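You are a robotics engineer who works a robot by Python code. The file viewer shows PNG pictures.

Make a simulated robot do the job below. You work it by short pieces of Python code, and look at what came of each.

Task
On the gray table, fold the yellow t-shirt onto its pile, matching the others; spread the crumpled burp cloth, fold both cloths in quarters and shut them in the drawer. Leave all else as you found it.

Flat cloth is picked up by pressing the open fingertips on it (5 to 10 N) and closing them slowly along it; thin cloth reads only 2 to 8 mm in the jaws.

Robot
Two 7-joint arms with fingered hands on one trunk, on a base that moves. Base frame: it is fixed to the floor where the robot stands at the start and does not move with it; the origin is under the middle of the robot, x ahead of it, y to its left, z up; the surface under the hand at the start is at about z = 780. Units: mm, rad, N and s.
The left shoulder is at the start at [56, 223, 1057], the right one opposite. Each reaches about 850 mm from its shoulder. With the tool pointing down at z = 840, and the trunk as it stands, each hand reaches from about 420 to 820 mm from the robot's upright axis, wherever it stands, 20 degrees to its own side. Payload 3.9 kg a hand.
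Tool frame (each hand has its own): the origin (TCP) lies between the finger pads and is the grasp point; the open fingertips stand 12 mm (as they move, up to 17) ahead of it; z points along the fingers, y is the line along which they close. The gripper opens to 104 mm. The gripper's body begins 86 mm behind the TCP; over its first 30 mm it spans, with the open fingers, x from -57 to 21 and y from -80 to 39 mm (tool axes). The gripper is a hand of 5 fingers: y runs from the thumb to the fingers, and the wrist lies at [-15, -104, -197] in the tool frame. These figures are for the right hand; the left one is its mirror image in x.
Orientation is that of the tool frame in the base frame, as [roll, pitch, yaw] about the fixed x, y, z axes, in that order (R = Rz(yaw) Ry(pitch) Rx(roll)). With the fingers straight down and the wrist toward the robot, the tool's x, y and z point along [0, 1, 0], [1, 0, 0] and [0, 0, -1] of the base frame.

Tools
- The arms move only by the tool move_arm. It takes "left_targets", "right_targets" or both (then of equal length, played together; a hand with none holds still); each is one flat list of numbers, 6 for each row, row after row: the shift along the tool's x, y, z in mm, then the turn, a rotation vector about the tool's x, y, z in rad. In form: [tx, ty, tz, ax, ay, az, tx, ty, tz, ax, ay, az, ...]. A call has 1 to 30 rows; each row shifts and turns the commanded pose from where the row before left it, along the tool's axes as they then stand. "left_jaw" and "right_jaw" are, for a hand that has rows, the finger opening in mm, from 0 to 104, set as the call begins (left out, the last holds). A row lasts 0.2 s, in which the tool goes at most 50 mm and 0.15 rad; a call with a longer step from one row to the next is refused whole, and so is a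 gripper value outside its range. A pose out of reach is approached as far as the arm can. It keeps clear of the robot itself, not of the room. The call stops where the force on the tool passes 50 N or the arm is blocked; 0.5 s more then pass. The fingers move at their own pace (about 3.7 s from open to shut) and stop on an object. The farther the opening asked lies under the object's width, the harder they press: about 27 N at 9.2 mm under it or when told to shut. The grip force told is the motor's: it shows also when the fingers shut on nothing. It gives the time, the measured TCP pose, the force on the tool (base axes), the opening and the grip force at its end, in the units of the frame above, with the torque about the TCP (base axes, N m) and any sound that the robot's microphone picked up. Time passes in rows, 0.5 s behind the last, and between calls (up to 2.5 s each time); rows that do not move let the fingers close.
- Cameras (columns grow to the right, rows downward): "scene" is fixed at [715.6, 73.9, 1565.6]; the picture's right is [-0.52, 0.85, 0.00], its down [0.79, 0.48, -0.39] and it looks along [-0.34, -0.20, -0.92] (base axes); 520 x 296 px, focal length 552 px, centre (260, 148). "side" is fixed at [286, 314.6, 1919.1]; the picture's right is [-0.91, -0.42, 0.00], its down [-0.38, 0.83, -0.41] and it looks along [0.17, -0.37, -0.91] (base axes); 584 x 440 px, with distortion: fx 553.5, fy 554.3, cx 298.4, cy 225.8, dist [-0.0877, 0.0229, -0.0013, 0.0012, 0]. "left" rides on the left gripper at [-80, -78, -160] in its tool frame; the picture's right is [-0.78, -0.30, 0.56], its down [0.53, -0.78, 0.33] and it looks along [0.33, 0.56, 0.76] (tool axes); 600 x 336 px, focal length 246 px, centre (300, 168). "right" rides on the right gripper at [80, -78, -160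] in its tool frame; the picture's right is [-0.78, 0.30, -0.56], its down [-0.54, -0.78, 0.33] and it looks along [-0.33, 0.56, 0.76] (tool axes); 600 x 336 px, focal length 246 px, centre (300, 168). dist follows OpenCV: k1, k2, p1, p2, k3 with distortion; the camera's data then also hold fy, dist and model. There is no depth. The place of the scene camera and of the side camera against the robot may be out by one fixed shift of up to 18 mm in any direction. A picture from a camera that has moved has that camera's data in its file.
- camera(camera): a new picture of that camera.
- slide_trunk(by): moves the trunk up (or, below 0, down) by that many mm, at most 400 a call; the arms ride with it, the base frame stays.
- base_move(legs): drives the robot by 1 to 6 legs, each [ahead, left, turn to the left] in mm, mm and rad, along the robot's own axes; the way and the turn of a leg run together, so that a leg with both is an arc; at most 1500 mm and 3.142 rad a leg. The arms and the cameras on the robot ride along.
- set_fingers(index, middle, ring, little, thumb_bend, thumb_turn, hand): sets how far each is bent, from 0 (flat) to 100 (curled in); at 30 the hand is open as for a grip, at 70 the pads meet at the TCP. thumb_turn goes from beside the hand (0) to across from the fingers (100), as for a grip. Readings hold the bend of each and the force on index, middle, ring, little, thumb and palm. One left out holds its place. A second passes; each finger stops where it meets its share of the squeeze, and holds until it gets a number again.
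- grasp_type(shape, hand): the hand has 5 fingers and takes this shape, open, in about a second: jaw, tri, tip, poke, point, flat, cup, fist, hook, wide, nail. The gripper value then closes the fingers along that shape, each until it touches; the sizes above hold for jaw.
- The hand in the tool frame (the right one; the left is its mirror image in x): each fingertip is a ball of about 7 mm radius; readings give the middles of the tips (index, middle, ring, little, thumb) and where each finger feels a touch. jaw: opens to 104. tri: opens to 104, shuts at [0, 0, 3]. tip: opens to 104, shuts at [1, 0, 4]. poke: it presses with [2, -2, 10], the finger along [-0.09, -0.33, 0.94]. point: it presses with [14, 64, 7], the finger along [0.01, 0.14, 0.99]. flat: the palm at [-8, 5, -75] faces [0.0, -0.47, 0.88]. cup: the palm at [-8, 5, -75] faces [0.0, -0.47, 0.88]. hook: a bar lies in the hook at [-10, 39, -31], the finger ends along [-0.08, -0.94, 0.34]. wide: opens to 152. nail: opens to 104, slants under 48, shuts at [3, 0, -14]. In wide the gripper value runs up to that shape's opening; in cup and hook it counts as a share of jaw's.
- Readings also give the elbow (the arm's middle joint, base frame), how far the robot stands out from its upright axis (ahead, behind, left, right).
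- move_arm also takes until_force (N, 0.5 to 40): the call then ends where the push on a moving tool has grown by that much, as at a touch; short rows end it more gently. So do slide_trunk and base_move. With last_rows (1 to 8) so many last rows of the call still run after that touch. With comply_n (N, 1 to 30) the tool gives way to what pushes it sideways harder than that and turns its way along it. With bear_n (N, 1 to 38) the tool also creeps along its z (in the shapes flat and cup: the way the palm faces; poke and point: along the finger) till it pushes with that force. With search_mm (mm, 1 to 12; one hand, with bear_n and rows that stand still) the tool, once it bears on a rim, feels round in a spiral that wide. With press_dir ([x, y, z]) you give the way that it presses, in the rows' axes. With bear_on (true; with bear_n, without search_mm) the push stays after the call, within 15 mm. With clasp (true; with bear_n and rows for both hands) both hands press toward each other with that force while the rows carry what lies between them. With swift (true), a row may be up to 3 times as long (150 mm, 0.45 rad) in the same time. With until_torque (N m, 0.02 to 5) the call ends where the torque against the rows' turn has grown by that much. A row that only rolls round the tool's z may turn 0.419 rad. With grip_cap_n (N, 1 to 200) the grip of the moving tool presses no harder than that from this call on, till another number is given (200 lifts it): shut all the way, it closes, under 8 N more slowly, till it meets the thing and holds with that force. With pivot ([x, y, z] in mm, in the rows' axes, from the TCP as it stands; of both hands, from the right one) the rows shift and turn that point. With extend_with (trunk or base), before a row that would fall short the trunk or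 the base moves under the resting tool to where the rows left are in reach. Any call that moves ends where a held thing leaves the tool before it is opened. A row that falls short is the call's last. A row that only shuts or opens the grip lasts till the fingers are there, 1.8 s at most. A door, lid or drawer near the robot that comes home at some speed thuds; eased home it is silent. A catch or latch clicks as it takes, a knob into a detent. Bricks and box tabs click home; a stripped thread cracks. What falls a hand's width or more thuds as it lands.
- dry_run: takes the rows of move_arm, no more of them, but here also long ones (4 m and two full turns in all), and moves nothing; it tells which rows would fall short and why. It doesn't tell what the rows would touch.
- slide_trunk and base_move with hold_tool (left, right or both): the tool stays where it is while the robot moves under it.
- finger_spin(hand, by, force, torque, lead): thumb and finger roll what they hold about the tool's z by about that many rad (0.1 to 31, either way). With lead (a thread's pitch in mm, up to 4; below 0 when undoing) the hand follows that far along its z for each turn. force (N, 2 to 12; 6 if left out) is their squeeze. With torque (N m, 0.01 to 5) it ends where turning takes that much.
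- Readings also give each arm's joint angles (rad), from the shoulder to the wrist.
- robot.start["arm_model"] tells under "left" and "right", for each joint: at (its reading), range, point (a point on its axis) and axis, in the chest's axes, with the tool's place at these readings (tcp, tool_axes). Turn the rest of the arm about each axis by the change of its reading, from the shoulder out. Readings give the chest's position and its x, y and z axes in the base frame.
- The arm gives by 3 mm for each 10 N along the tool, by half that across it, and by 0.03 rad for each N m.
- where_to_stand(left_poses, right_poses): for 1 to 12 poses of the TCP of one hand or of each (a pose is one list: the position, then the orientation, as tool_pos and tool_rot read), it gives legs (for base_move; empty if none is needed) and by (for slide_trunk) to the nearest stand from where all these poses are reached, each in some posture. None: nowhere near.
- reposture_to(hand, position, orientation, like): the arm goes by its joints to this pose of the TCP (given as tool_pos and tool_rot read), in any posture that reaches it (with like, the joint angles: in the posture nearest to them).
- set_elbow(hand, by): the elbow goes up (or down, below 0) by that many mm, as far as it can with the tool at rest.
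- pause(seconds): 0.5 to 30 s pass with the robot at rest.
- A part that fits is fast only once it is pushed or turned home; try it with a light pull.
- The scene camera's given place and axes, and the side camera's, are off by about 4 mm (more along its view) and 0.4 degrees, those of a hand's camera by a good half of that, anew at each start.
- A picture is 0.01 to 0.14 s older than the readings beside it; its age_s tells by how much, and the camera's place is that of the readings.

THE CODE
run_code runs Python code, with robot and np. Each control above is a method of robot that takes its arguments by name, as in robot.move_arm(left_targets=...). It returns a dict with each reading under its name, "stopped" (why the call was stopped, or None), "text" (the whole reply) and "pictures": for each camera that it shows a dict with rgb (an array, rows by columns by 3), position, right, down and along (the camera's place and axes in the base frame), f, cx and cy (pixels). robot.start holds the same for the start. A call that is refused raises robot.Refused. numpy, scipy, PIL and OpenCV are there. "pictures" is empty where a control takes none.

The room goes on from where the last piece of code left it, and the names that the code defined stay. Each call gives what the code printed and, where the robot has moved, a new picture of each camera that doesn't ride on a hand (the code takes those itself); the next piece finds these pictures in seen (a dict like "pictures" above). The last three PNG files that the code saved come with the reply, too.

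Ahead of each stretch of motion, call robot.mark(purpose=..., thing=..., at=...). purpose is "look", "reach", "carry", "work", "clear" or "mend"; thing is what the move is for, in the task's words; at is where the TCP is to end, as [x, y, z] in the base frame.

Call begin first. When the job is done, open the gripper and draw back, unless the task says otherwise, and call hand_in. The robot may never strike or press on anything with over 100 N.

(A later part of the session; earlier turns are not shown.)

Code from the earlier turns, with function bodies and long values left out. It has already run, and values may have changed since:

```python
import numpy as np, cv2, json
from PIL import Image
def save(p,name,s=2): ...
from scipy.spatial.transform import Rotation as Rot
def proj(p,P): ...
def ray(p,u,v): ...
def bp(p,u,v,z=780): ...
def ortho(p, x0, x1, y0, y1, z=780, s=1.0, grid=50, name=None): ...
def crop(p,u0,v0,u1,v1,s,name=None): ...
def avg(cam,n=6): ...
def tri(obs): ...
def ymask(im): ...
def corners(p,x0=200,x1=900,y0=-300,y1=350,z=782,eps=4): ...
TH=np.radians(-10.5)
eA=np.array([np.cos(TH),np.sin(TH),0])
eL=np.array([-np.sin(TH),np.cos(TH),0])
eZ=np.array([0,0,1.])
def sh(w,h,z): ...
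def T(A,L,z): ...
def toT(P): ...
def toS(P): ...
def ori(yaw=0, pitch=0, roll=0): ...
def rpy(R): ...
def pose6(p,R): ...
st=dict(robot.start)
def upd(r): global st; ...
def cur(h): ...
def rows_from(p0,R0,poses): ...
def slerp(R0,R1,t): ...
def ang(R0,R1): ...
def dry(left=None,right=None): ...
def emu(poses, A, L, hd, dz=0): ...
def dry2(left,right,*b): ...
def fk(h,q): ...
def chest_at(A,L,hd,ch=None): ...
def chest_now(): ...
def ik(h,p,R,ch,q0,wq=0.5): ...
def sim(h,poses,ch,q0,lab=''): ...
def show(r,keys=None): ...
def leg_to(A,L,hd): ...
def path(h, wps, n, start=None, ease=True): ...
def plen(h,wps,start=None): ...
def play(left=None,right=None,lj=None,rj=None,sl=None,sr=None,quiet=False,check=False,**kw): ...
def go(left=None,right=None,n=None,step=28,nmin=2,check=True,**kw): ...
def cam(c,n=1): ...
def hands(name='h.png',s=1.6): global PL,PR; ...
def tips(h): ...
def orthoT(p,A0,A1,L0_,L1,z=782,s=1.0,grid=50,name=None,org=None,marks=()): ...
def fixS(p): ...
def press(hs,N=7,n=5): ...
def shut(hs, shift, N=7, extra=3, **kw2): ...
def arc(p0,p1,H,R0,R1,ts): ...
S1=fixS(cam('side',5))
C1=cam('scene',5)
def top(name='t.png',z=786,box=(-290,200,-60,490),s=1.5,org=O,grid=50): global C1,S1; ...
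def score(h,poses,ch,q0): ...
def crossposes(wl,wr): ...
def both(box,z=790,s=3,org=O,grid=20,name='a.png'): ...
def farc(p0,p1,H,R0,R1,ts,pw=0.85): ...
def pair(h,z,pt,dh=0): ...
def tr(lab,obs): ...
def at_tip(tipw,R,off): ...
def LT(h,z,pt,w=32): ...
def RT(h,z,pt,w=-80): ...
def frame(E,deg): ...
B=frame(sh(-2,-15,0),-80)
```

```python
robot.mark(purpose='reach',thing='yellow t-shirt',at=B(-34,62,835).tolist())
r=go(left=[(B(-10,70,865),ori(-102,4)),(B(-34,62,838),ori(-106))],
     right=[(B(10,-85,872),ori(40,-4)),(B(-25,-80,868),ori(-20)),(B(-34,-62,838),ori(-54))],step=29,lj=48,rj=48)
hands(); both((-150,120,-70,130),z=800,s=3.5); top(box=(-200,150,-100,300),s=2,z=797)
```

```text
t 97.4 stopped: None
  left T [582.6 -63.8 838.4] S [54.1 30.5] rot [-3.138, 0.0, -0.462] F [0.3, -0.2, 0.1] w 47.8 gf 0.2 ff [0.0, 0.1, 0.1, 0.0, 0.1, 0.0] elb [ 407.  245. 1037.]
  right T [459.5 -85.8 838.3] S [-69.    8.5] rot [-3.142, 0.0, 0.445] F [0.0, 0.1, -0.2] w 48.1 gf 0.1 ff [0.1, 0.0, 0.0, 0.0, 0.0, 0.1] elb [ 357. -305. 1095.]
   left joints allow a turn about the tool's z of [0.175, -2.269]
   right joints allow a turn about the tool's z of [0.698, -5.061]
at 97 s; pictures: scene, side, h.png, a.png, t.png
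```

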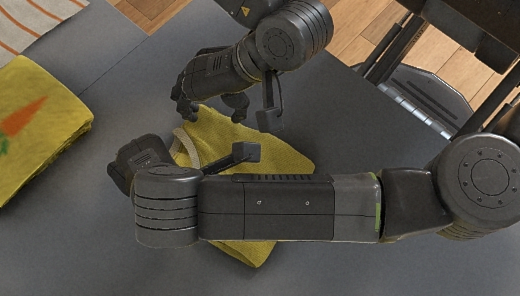

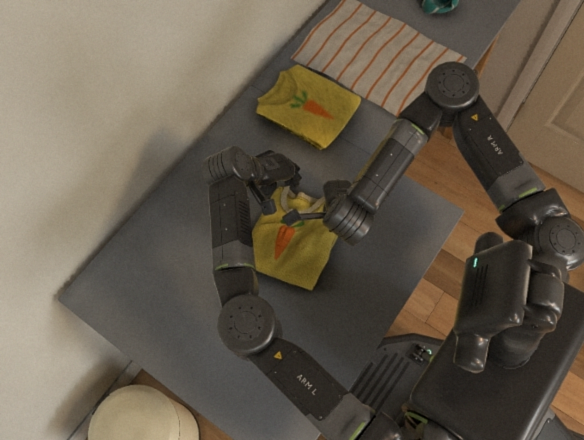

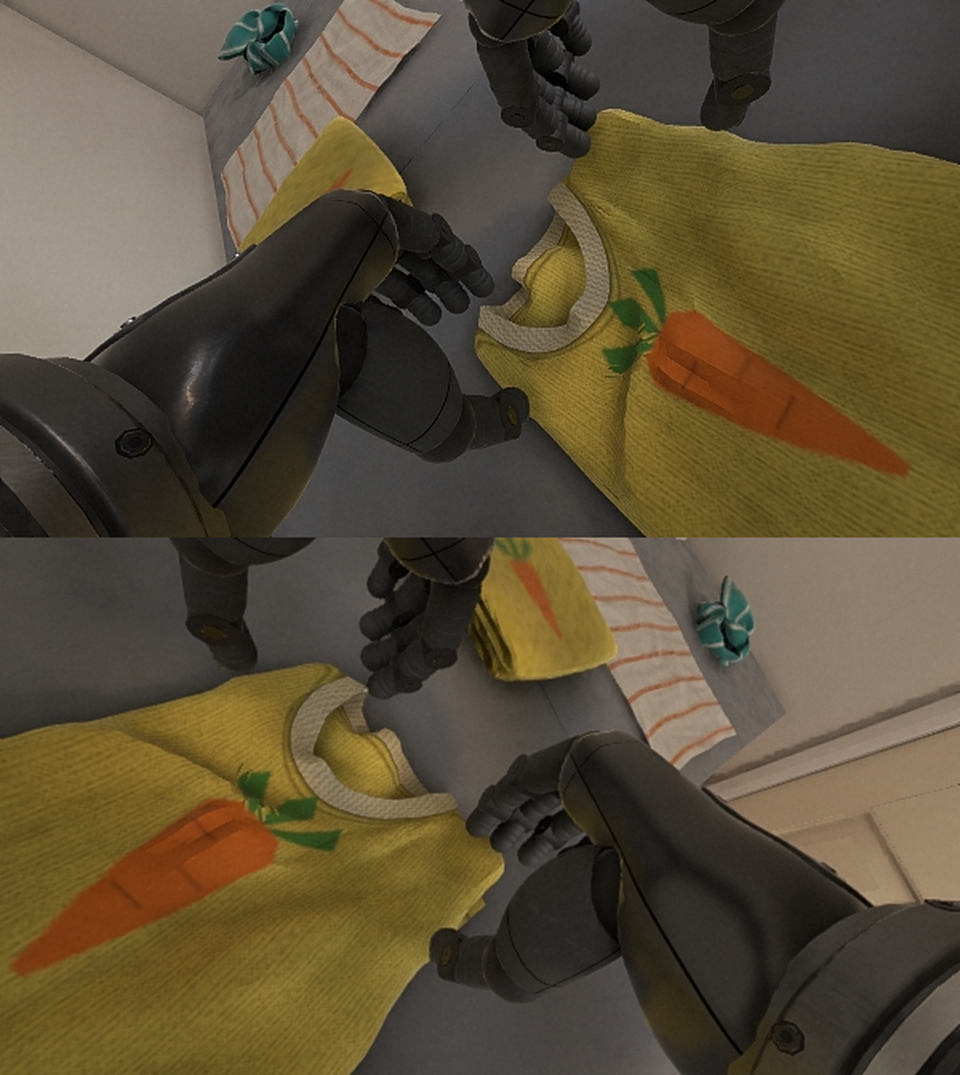

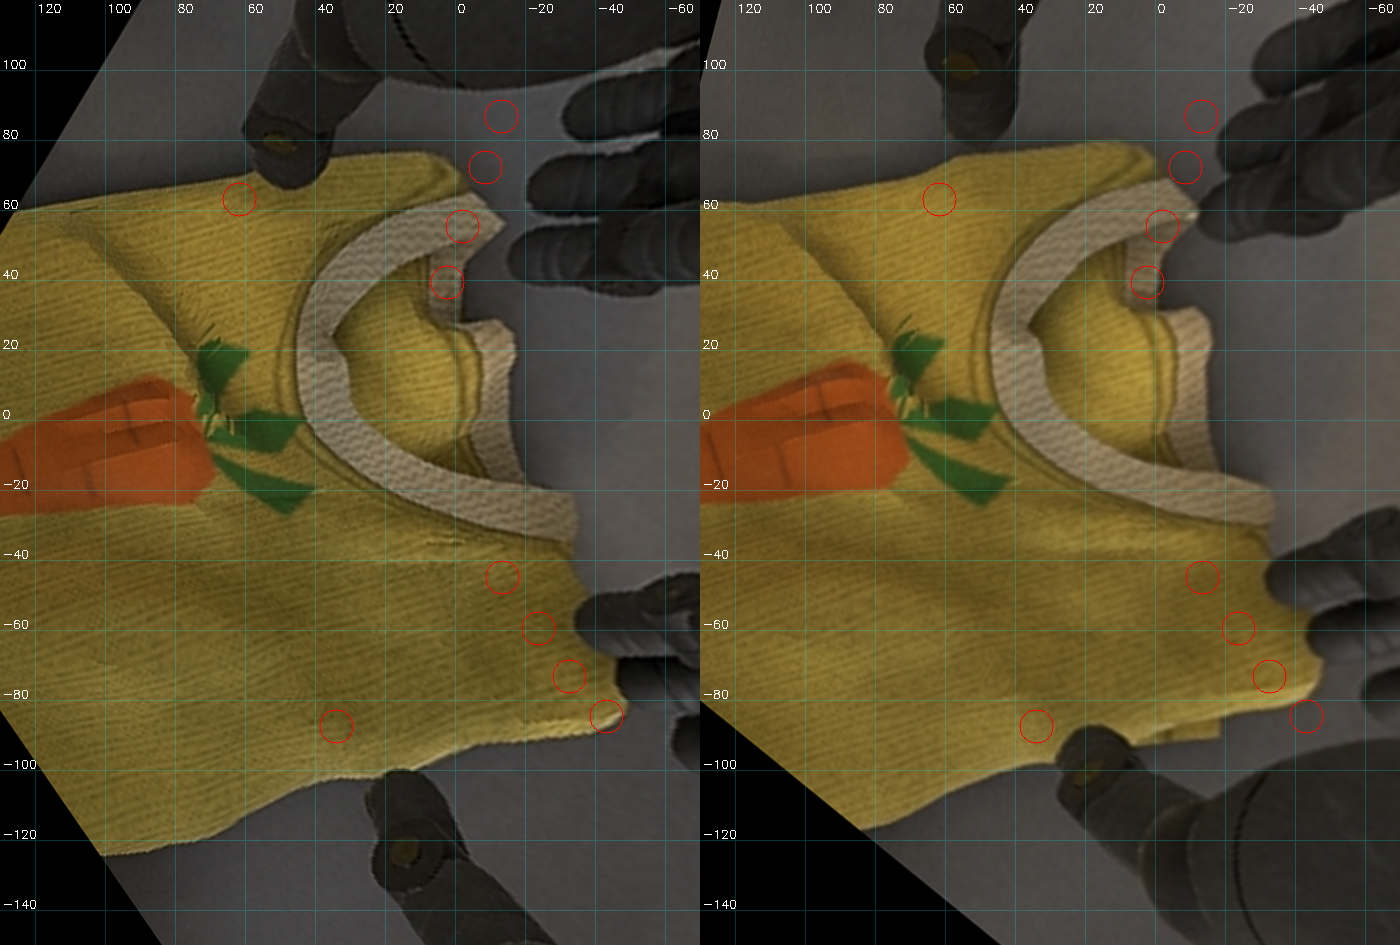

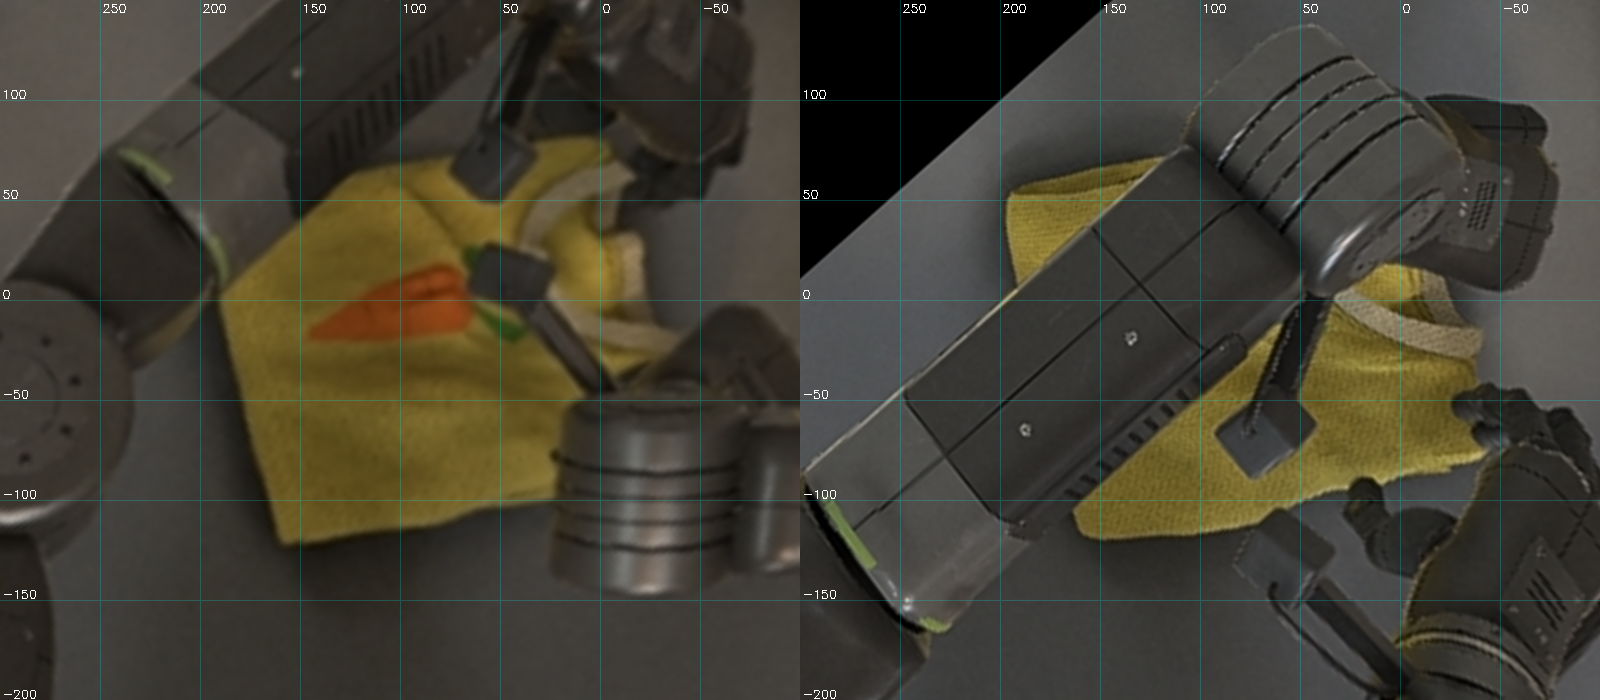

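```python
r=go(left=[(sh(49,46,803),ori(-106))],right=[(sh(-65,17,803),ori(-54))],n=4,lj=54,rj=54,quiet=True)
r=press(['left','right'],n=5,N=9)
r=shut(['left','right'],{'left':-18,'right':-18},N=9)
gL,gR=cur('left'),cur('right')
u=B(1,0,0)-B(0,0,0)
robot.mark(purpose='carry',thing='yellow t-shirt',at=(gR[0]+eZ*70).tolist())
r=go(left=[(gL[0]+eZ*75-u*10,gL[1])],right=[(gR[0]+eZ*75-u*10,gR[1])],n=6)
hands()
```

```text
t 100.0 stopped: None
  left T [577.1 -48.9 798.3] S [48.5 45.4] rot [-3.138, -0.002, -0.461] F [0.4, -0.4, 8.8] w 53.8 gf 0.1 ff [0.0, 0.0, 0.0, 0.0, 0.0, 0.0] elb [ 407.  264. 1014.]
  right T [463.3 -77.2 798. ] S [-65.2  17.1] rot [3.14, -0.002, 0.445] F [-1.1, -0.3, 8.6] w 53.8 gf 0.0 ff [0.1, 0.1, 0.1, 0.0, 0.1, 0.1] elb [ 366. -284. 1101.]
   left_mean force [0.34, -0.57, 4.96]
   right_mean force [-0.89, -0.32, 4.86]
   left joints allow a turn about the tool's z of [0.349, -1.745]
   right joints allow a turn about the tool's z of [0.698, -1.745]
t 103.2 stopped: None
  left T [580.2 -33.  798.9] S [51.7 61.2] rot [3.135, 0.0, -0.466] F [-3.4, -1.5, 8.6] w 1.6 gf 26.6 ff [0.0, 0.1, 0.0, 0.0, 0.0, 0.0] elb [ 407.  277. 1012.]
  right T [454.  -62.  798.2] S [-74.5  32.3] rot [3.136, -0.005, 0.447] F [2.6, -0.8, 7.5] w 8.3 gf 27.0 ff [0.0, 0.0, 0.0, 0.0, 0.0, 0.1] elb [ 372. -271. 1098.]
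   left_mean force [-3.47, -1.74, 8.16]
   right_mean force [2.66, -0.9, 7.63]
   left joints allow a turn about the tool's z of [0.349, -2.967]
   right joints allow a turn about the tool's z of [0.524, -1.92]
t 104.9 stopped: None
  left T [579.7 -21.6 869.2] S [51.2 72.7] rot [3.142, 0.0, -0.464] F [-2.5, -0.4, -0.3] w 0.0 gf 27.2 ff [0.0, 0.1, 0.1, 0.0, 0.1, 0.0] elb [ 411.  293. 1049.]
  right T [451.8 -52.4 868.7] S [-76.7  41.8] rot [3.142, 0.0, 0.448] F [1.8, 0.1, -0.5] w 1.0 gf 26.5 ff [0.1, 0.0, 0.0, 0.0, 0.0, 0.0] elb [ 357. -261. 1169.]
   left joints allow a turn about the tool's z of [0.349, -2.967]
   right joints allow a turn about the tool's z of [1.222, -5.236]
at 105 s; pictures: scene, side, h.png
```

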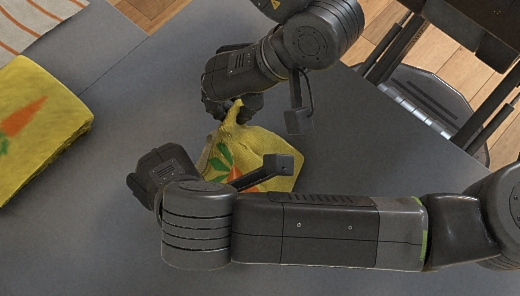

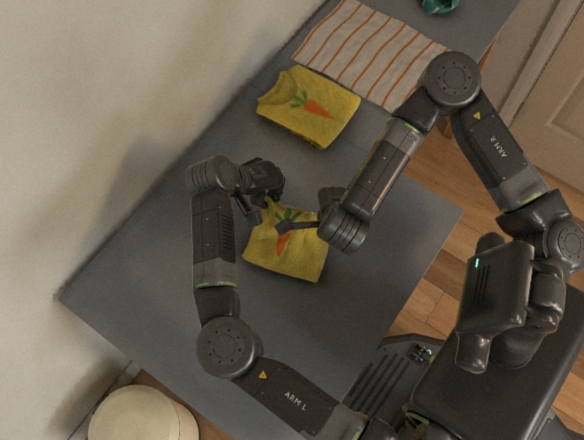

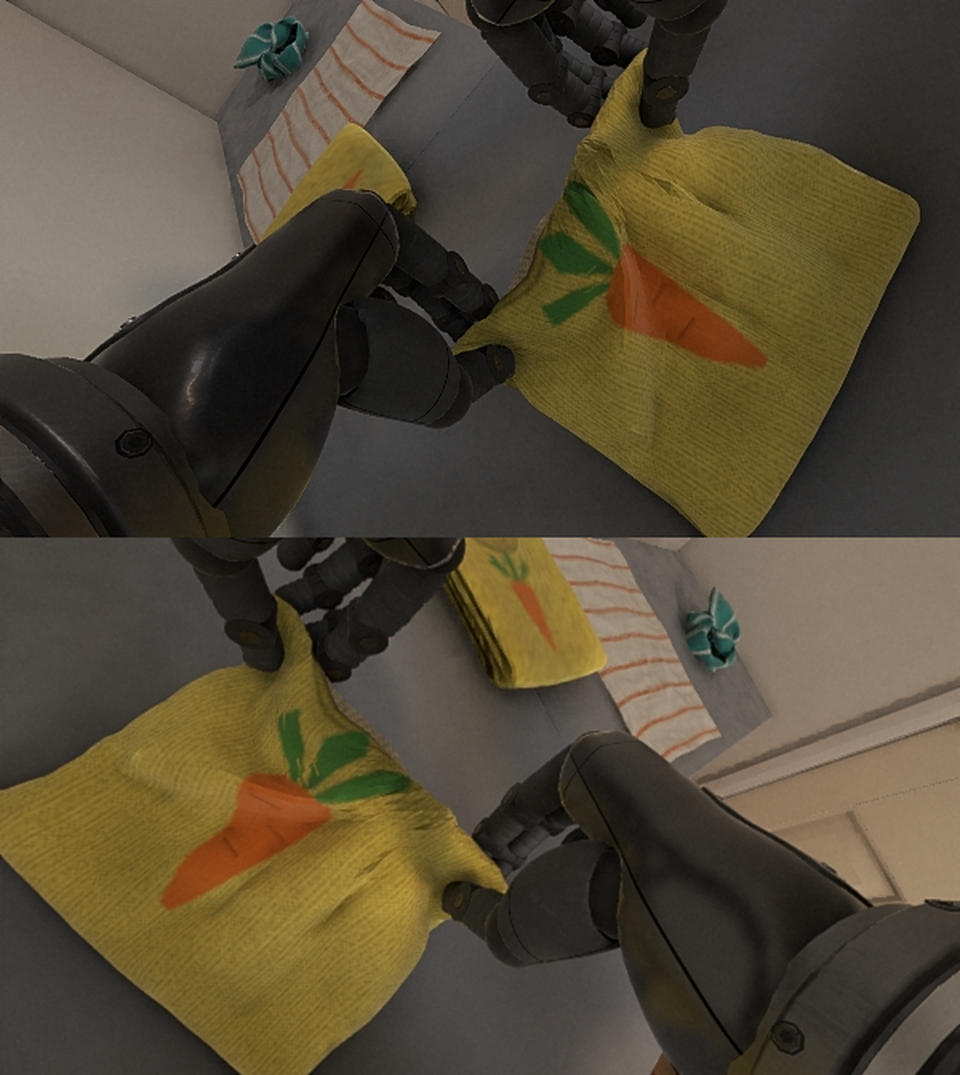

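```python
def pairpose(A,L,z,deg,sep=122,pt=0,toeL=29.5,toeR=22.5):
    F=frame(T(A,L,0),deg)
    Rp=Rot.from_rotvec(-np.radians(pt)*(F(0,1,0)-F(0,0,0))).as_matrix()
    return (F(0,sep/2,z),Rp@ori(deg-toeL)),(F(0,-sep/2,z),Rp@ori(deg+toeR))
robot.mark(purpose='carry',thing='yellow t-shirt',at=T(710,-373,845).tolist())
W=[pairpose(512,-15,925,-74,124),pairpose(515,-10,975,-62),pairpose(525,-20,988,-35),pairpose(540,-30,990,0)]
r=go(left=[w[0] for w in W],right=[w[1] for w in W],step=26)
hands()
```

```text
t 109.3 stopped: None
  left T [540.6  31.  989.7] S [ 12.1 125.3] rot [-3.14, 0.002, 0.869] F [0.3, -1.7, -0.6] w 0.0 gf 27.0 ff [0.1, 0.0, 0.0, 0.0, 0.0, 0.1] elb [ 366.  386. 1195.]
  right T [540.2 -92.2 989.3] S [11.7  2.1] rot [-3.142, -0.002, 1.775] F [-0.5, 1.5, -0.3] w 0.0 gf 27.0 ff [0.0, 0.0, 0.0, 0.0, 0.0, 0.1] elb [ 273. -391. 1153.]
   left joints allow a turn about the tool's z of [2.094, -2.094]
   right joints allow a turn about the tool's z of [2.967, -2.618]
at 109 s; pictures: scene, side, h.png
```

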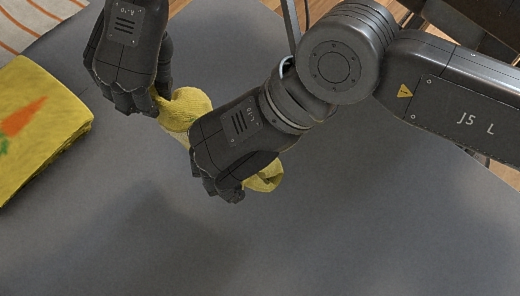

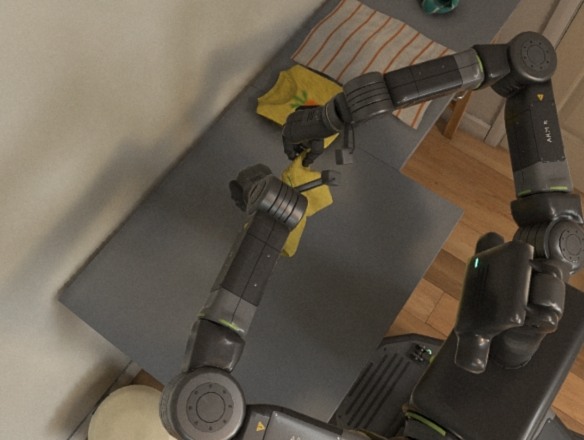

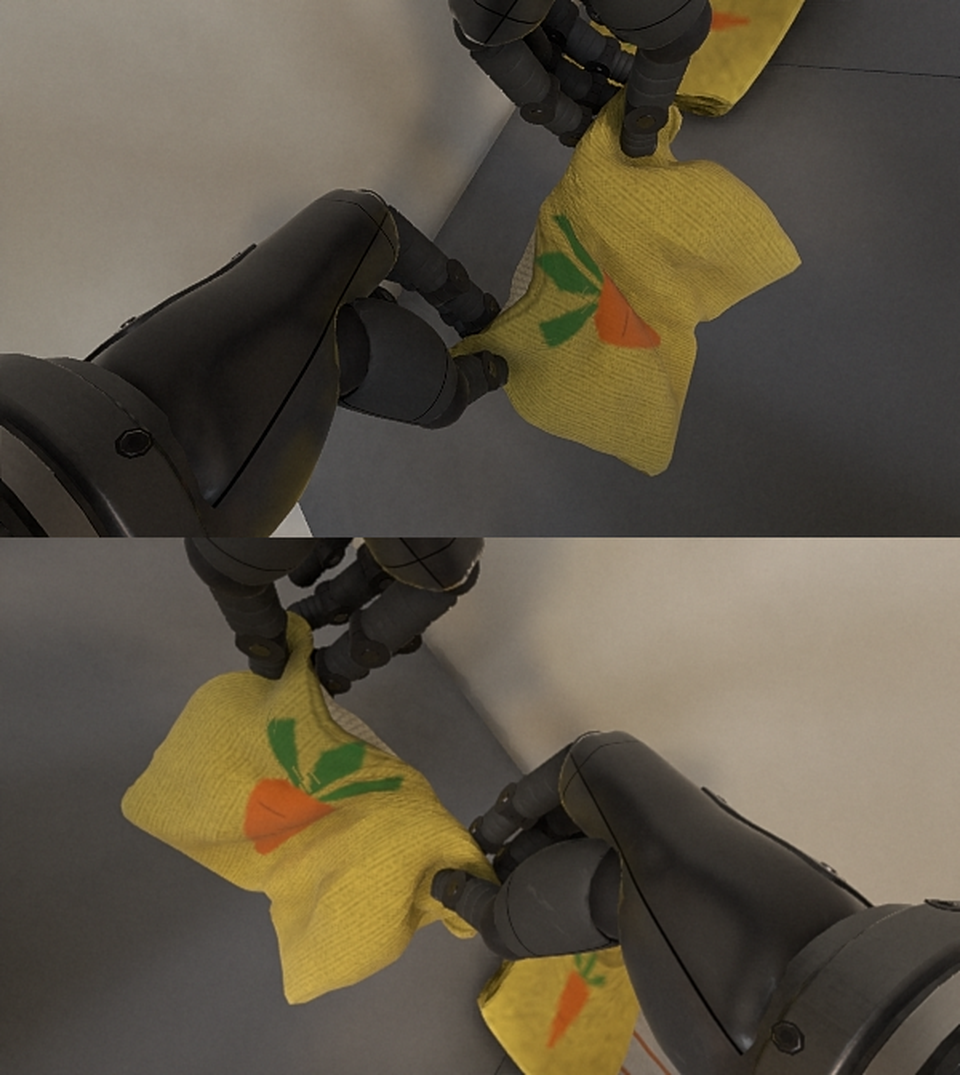

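```python
def trT(lab,obs):
    X,e=tri(obs); print(lab,toT(X).round(1),e); return X
def hp(x,y): return (PL,x/1.6,y/1.6) if y<538 else (PR,x/1.6,(y-537.6)/1.6)
trT('left corner',[hp(655,474),hp(122,805)]); trT('right corner',[hp(801,263),hp(290,1003)]); trT('mid',[hp(697,322),hp(268,893)])
def camfrom(h,pos,rot):
    R=Rot.from_euler('xyz',rot).as_matrix(); p0,R0=cur(h); P=PL if h=='left' else PR; M=R@R0.T
    return dict(position=np.array(pos)+M@(P['position']-p0),right=M@P['right'],down=M@P['down'],along=M@P['along'],f=P['f'],cx=P['cx'],cy=P['cy'])
cl=camfrom('left',T(582.6,-63.8,838.4),[-3.138,0,-0.462]); cr=camfrom('right',T(459.5,-85.8,838.3),[-3.142,0,0.445])
print('far right corner',toT(bp(cl,204/1.6,118/1.6,780)).round(),'near right corner',toT(bp(cr,783/1.6,(714-537.6)/1.6,780)).round())
trT('teal',[(cl,262/1.6,40/1.6),(cr,726/1.6,(625-537.6)/1.6)])
print('door base',[toT(bp(S1,u,v,0)).round() for u,v in[(492,143),(540,162),(584,182),(465,130)]])
crop(fixS(cam('side',5)),420,0,584,200,5,'a.png')
```

```text
left corner [465.4  49.9 879.4] [[0.6, 0.4], [0.7, -0.4]]
right corner [460.1 -89.5 897.4] [[-1.1, -0.3], [-0.7, 0.8]]
mid [484.7 -35.8 906.2] [[-0.7, -0.3], [-0.6, 0.5]]
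far right corner [  835. -1013.   780.] near right corner [  408. -1041.   780.]
teal [ 602.8 -808.6  818.7] [[-0.4, -0.3], [-0.4, 0.3]]
door base [array([  283., -1098.,     0.]), array([   79., -1132.,     0.]), array([ -110., -1153.,     0.]), array([  404., -1090.,     0.])]
at 111 s; pictures: a.png
```

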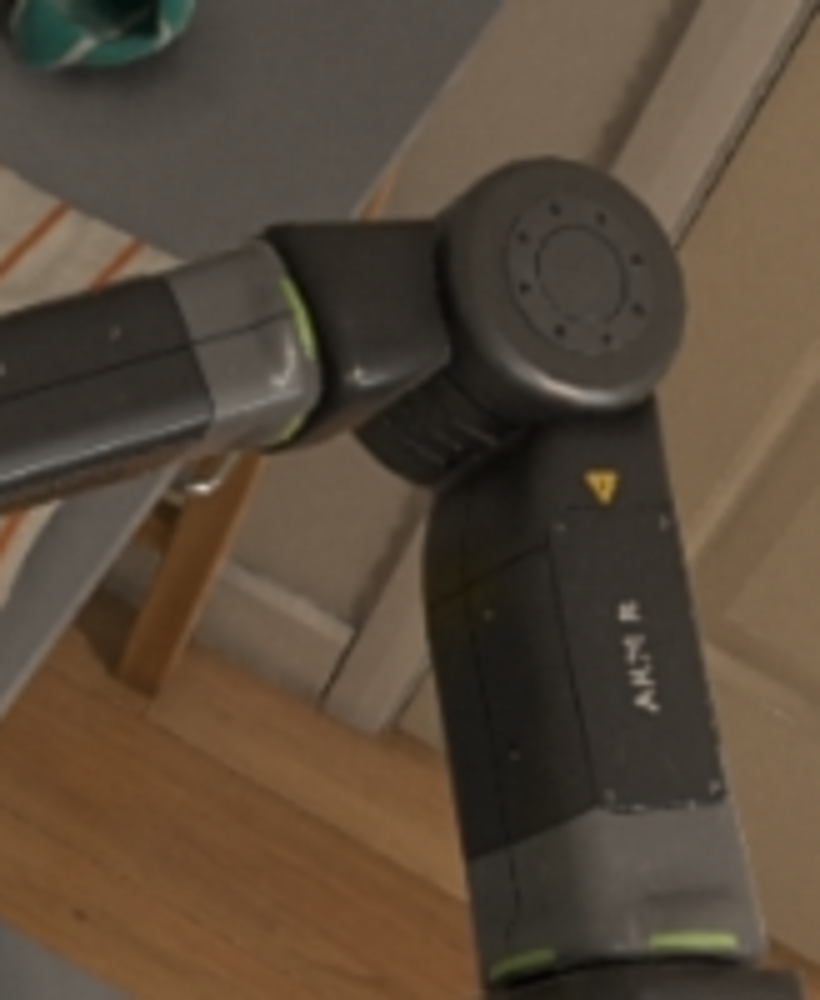

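```python
def legs_via(pts):
    b=list(st['robot x, y, heading']); out=[]
    for A,L,hd in pts:
        d=T(A,L,0)[:2]-np.array(b[:2]); th=TH+np.radians(hd)-b[2]; a=b[2]+th/2; s=np.sinc(th/2/np.pi)
        out.append([float((d[0]*np.cos(a)+d[1]*np.sin(a))/s),float((-d[0]*np.sin(a)+d[1]*np.cos(a))/s),float(th)])
        b=[*T(A,L,0)[:2],TH+np.radians(hd)]
    return out
def base(): b=st['robot x, y, heading']; return np.r_[toT([b[0],b[1],0])[:2],np.degrees(b[2]-TH)].round(1)
print(base())
r=robot.base_move(legs=legs_via([(-50,-130,-2),(-50,-215,-2)])); show(r); print(base())
hands()
W=[pairpose(560,-312,960,1.5),pairpose(640,-312,925,1.5),pairpose(712,-312,845,1.5,pt=8)]
r=dry2([w[0] for w in W],[w[1] for w in W])
```

```text
[22.1 71.9 -1.9]
t 114.2 stopped: None
  left T [ 468.4 -259.3  989.9] S [ -60.1 -165. ] rot [-3.14, 0.002, 0.867] F [0.3, -1.6, -0.6] w 0.0 gf 27.6 ff [0.0, 0.0, 0.0, 0.0, 0.1, 0.1] elb [ 294.   96. 1195.]
  right T [ 467.9 -382.   989.1] S [ -60.7 -287.8] rot [-3.142, -0.003, 1.775] F [-0.7, 1.6, -0.3] w 0.0 gf 26.9 ff [0.1, 0.1, 0.0, 0.0, 0.1, 0.0] elb [ 200. -681. 1153.]
[ -54.6 -216.2   -1.9]
() every row is in reach
at 115 s; pictures: scene, side, h.png
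```

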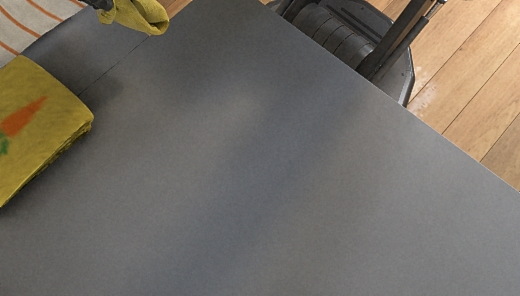

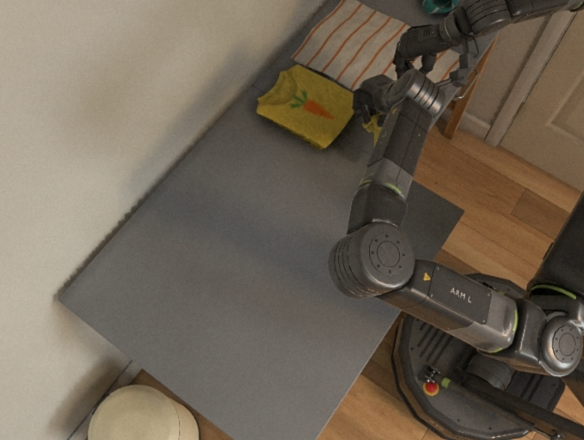

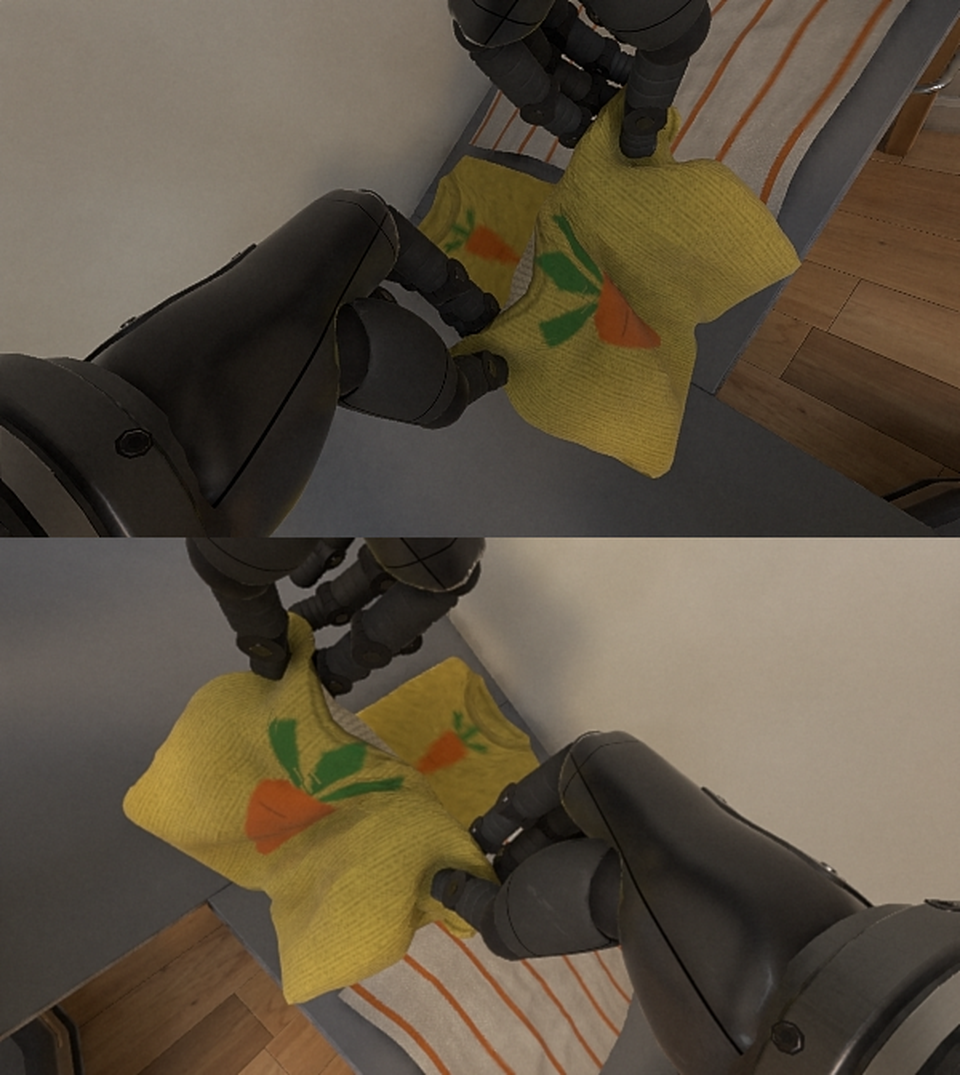

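```python
S1=fixS(cam('side',5)); C1=cam('scene',5)
ims=[orthoT(p,530,830,-440,-190,z=818,s=2.2,grid=25) for p in(PL,PR,S1)]
Image.fromarray(np.hstack(ims)).save('a.png')
```

```text
at 115 s; pictures: a.png
```

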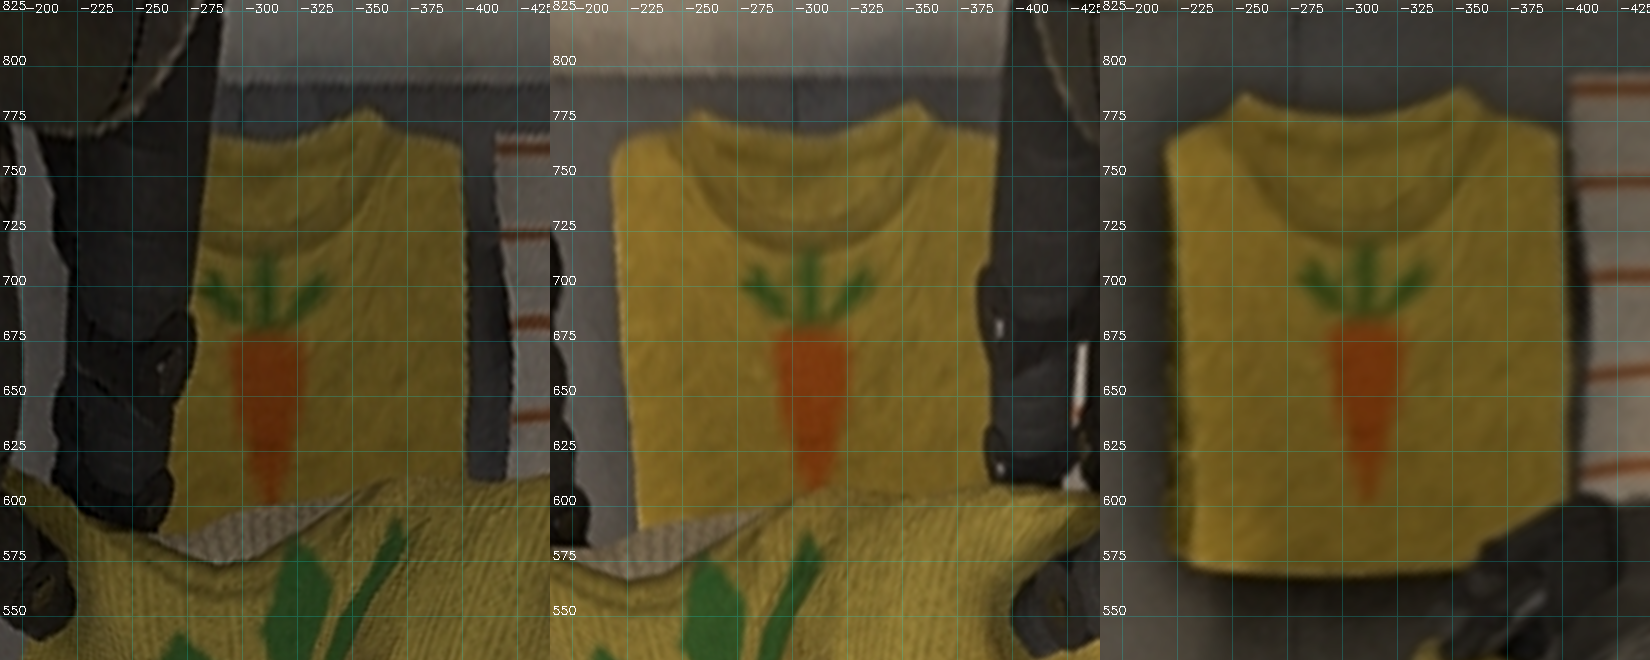

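```python
W=[pairpose(570,-311,968,1.5),pairpose(636,-311,936,1.5),pairpose(682,-311,893,1.5),pairpose(697,-311,860,1.5),pairpose(703,-311,836,1.5),pairpose(722,-311,834,1.5,sep=108),pairpose(735,-311,834,1.5,sep=108)]
r=dry2([w[0] for w in W],[w[1] for w in W])
q=sim('left',[w[0] for w in W],chest_now(),st['left_joint angles']); q=sim('right',[w[1] for w in W],chest_now(),st['right_joint angles'])
print(st['chest position'],st['chest axes'],st['trunk travel left (down, up)'])
```

```text
() left hand would fall short: row 5, 6, 7 (row 5: the arm is stretched; short by 6.0 mm and 0.0 rad; the last pose is in reach with the trunk moved by -100.0 mm; with extend_with the robot looks for a place from which the rows are in reach)
right hand would fall short: row 6, 7 (row 6: the arm is stretched; short by 7.0 mm and 0.0 rad; the last pose is in reach with the trunk moved by -50.0 mm; with extend_with the robot looks for a place from which the rows are in reach)
 l [ 568. -250.  968.] q [ 2.07  0.28 -1.76  1.33  1.53 -1.03  0.67] err 0 0.00 elb [ 316.   65. 1161.] wr [ 483. -188. 1165.]
 l [ 634. -250.  936.] q [ 1.95  0.15 -1.75  0.97  1.58 -0.98  0.42] err 0 0.00 elb [ 331.   23. 1125.] wr [ 549. -188. 1133.]
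 l [ 680. -250.  893.] q [ 1.82 -0.01 -1.7   0.58  1.64 -0.94  0.15] err 0 0.00 elb [ 336.  -30. 1085.] wr [ 595. -188. 1090.]
 l [ 695. -250.  860.] q [ 1.74 -0.13 -1.67  0.31  1.68 -0.91 -0.03] err 0 0.00 elb [ 331.  -69. 1060.] wr [ 610. -188. 1057.]
 l [ 701. -250.  836.] q [ 1.69 -0.22 -1.62  0.1   1.71 -0.88 -0.17] err 2 0.01 elb [ 322. -100. 1044.] wr [ 613. -187. 1032.]
 l [ 721. -257.  834.] q [ 1.67 -0.23 -1.62  0.1   1.7  -0.84 -0.17] err 18 0.04 elb [ 322. -101. 1039.] wr [ 612. -188. 1022.]
 l [ 734. -257.  834.] q [ 1.67 -0.22 -1.61  0.1   1.7  -0.81 -0.17] err 28 0.05 elb [ 322.  -99. 1036.] wr [ 612. -184. 1017.]
 r [ 572. -372.  968.] q [ 2.04  0.62 -1.71  1.45  1.56 -1.05  0.42] err 0 0.00 elb [ 255. -627. 1138.] wr [ 482. -428. 1165.]
 r [ 638. -372.  936.] q [ 1.93  0.46 -1.69  1.1   1.62 -0.99  0.21] err 0 0.00 elb [ 288. -581. 1114.] wr [ 548. -428. 1133.]
 r [ 684. -372.  893.] q [ 1.82  0.31 -1.66  0.76  1.67 -0.94  0.  ] err 0 0.00 elb [ 310. -533. 1083.] wr [ 594. -428. 1090.]
 r [ 699. -372.  860.] q [ 1.75  0.23 -1.64  0.6   1.7  -0.91 -0.11] err 0 0.00 elb [ 317. -509. 1062.] wr [ 609. -428. 1057.]
 r [ 705. -372.  836.] q [ 1.7   0.18 -1.62  0.5   1.71 -0.88 -0.17] err 0 0.00 elb [ 320. -494. 1047.] wr [ 615. -428. 1033.]
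 r [ 723. -365.  834.] q [ 1.68  0.03 -1.56  0.21  1.76 -0.9  -0.35] err 7 0.01 elb [ 323. -445. 1042.] wr [ 625. -421. 1028.]
 r [ 736. -365.  834.] q [ 1.67  0.03 -1.55  0.21  1.75 -0.87 -0.35] err 18 0.03 elb [ 323. -445. 1039.] wr [ 625. -421. 1023.]
[-73.0, -208.8, 1062.6] [[0.9637, -0.2131, -0.1606], [0.216, 0.9764, 0.0004], [0.1568, -0.0351, 0.987]] [-181.0, 211.0]
at 115 s; pictures: scene, side
```

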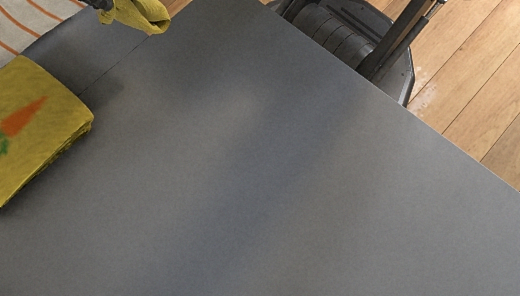

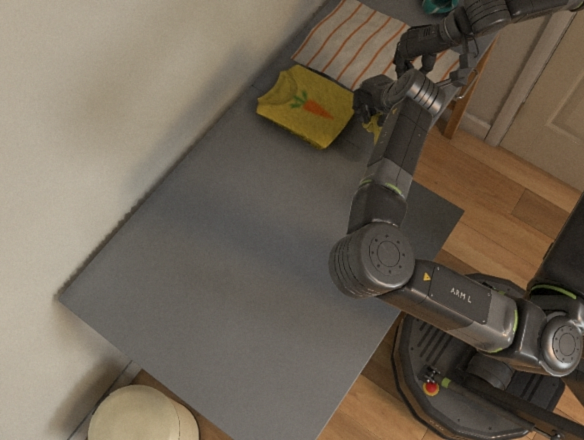

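```python
W=[pairpose(575,-311,975,1.5)]
r=go(left=[w[0] for w in W],right=[w[1] for w in W],step=22,quiet=True)
r=robot.base_move(legs=legs_via([(-52,-390,3),(48,-532,10)]),hold_tool='both'); show(r); print(base(),r['stands out'])
hands()
```

```text
t 124.8 stopped: None
  left T [ 573.  -246.5  975.1] S [  44.5 -152.2] rot [-3.138, 0.002, 0.902] F [0.2, -1.5, -0.5] w 0.0 gf 27.6 ff [0.0, 0.0, 0.0, 0.0, 0.0, 0.1] elb [ 233.  -26. 1130.]
  right T [ 576.5 -368.2  975.4] S [  47.9 -274. ] rot [-3.14, 0.002, 1.812] F [-0.7, 1.1, -0.4] w 0.0 gf 27.3 ff [0.0, 0.0, 0.0, 0.0, 0.1, 0.0] elb [ 443. -726. 1188.]
[  51.9 -524.9    9.9] [620.0, 420.0, 540.0, 320.0]
at 125 s; pictures: scene, side, h.png
```

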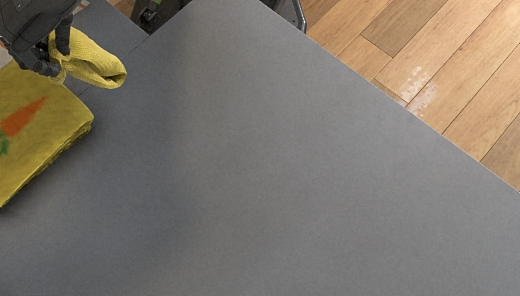

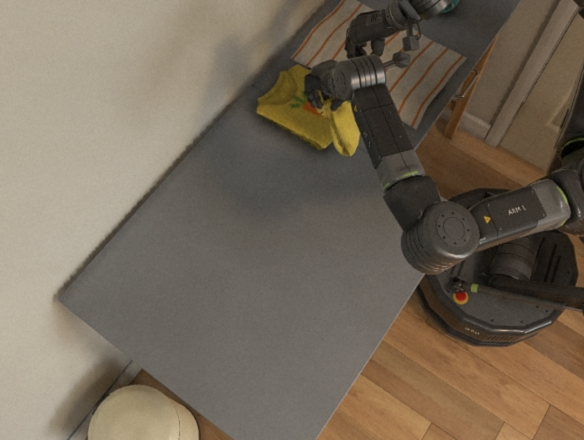

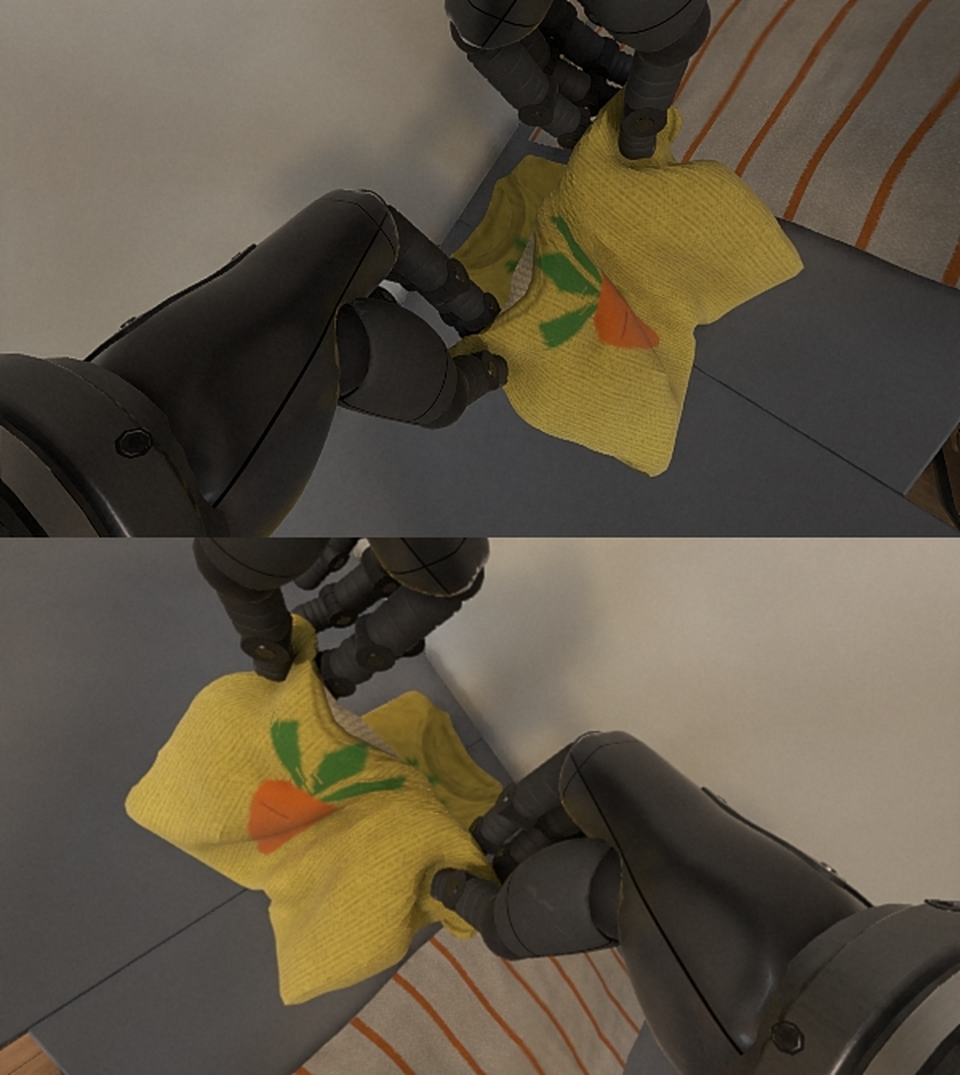

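```python
W=[pairpose(620,-311,935,1.5),pairpose(662,-311,892,1.5),pairpose(688,-311,860,1.5),pairpose(702,-311,840,1.5)]
r=go(left=[w[0] for w in W],right=[w[1] for w in W],n=12)
hands()
def pile_views(z=828,name='a.png',box=(520,830,-440,-180)):
    global S1,C1
    S1=fixS(cam('side',5)); C1=cam('scene',5)
    ims=[orthoT(p,*box,z=z,s=1.7,grid=25) for p in(PL,PR,S1,C1)]
    Image.fromarray(np.hstack(ims)).save(name)
pile_views()
```

```text
t 128.4 stopped: None
  left T [ 700.7 -250.4  840.6] S [ 172.1 -156.1] rot [-3.136, 0.002, 0.902] F [-0.2, -1.1, 1.0] w 0.0 gf 27.5 ff [0.0, 0.1, 0.1, 0.0, 0.0, 0.0] elb [ 325.  -97. 1064.]
  right T [ 703.8 -371.3  840. ] S [ 175.3 -277. ] rot [3.14, 0.0, 1.805] F [-0.8, 1.0, 1.2] w 0.0 gf 26.6 ff [0.0, 0.1, 0.1, 0.0, 0.0, 0.1] elb [ 466. -691. 1088.]
   left joints allow a turn about the tool's z of [0.698, -2.094]
   right joints allow a turn about the tool's z of [1.047, -1.047]
at 128 s; pictures: scene, side, h.png, a.png
```

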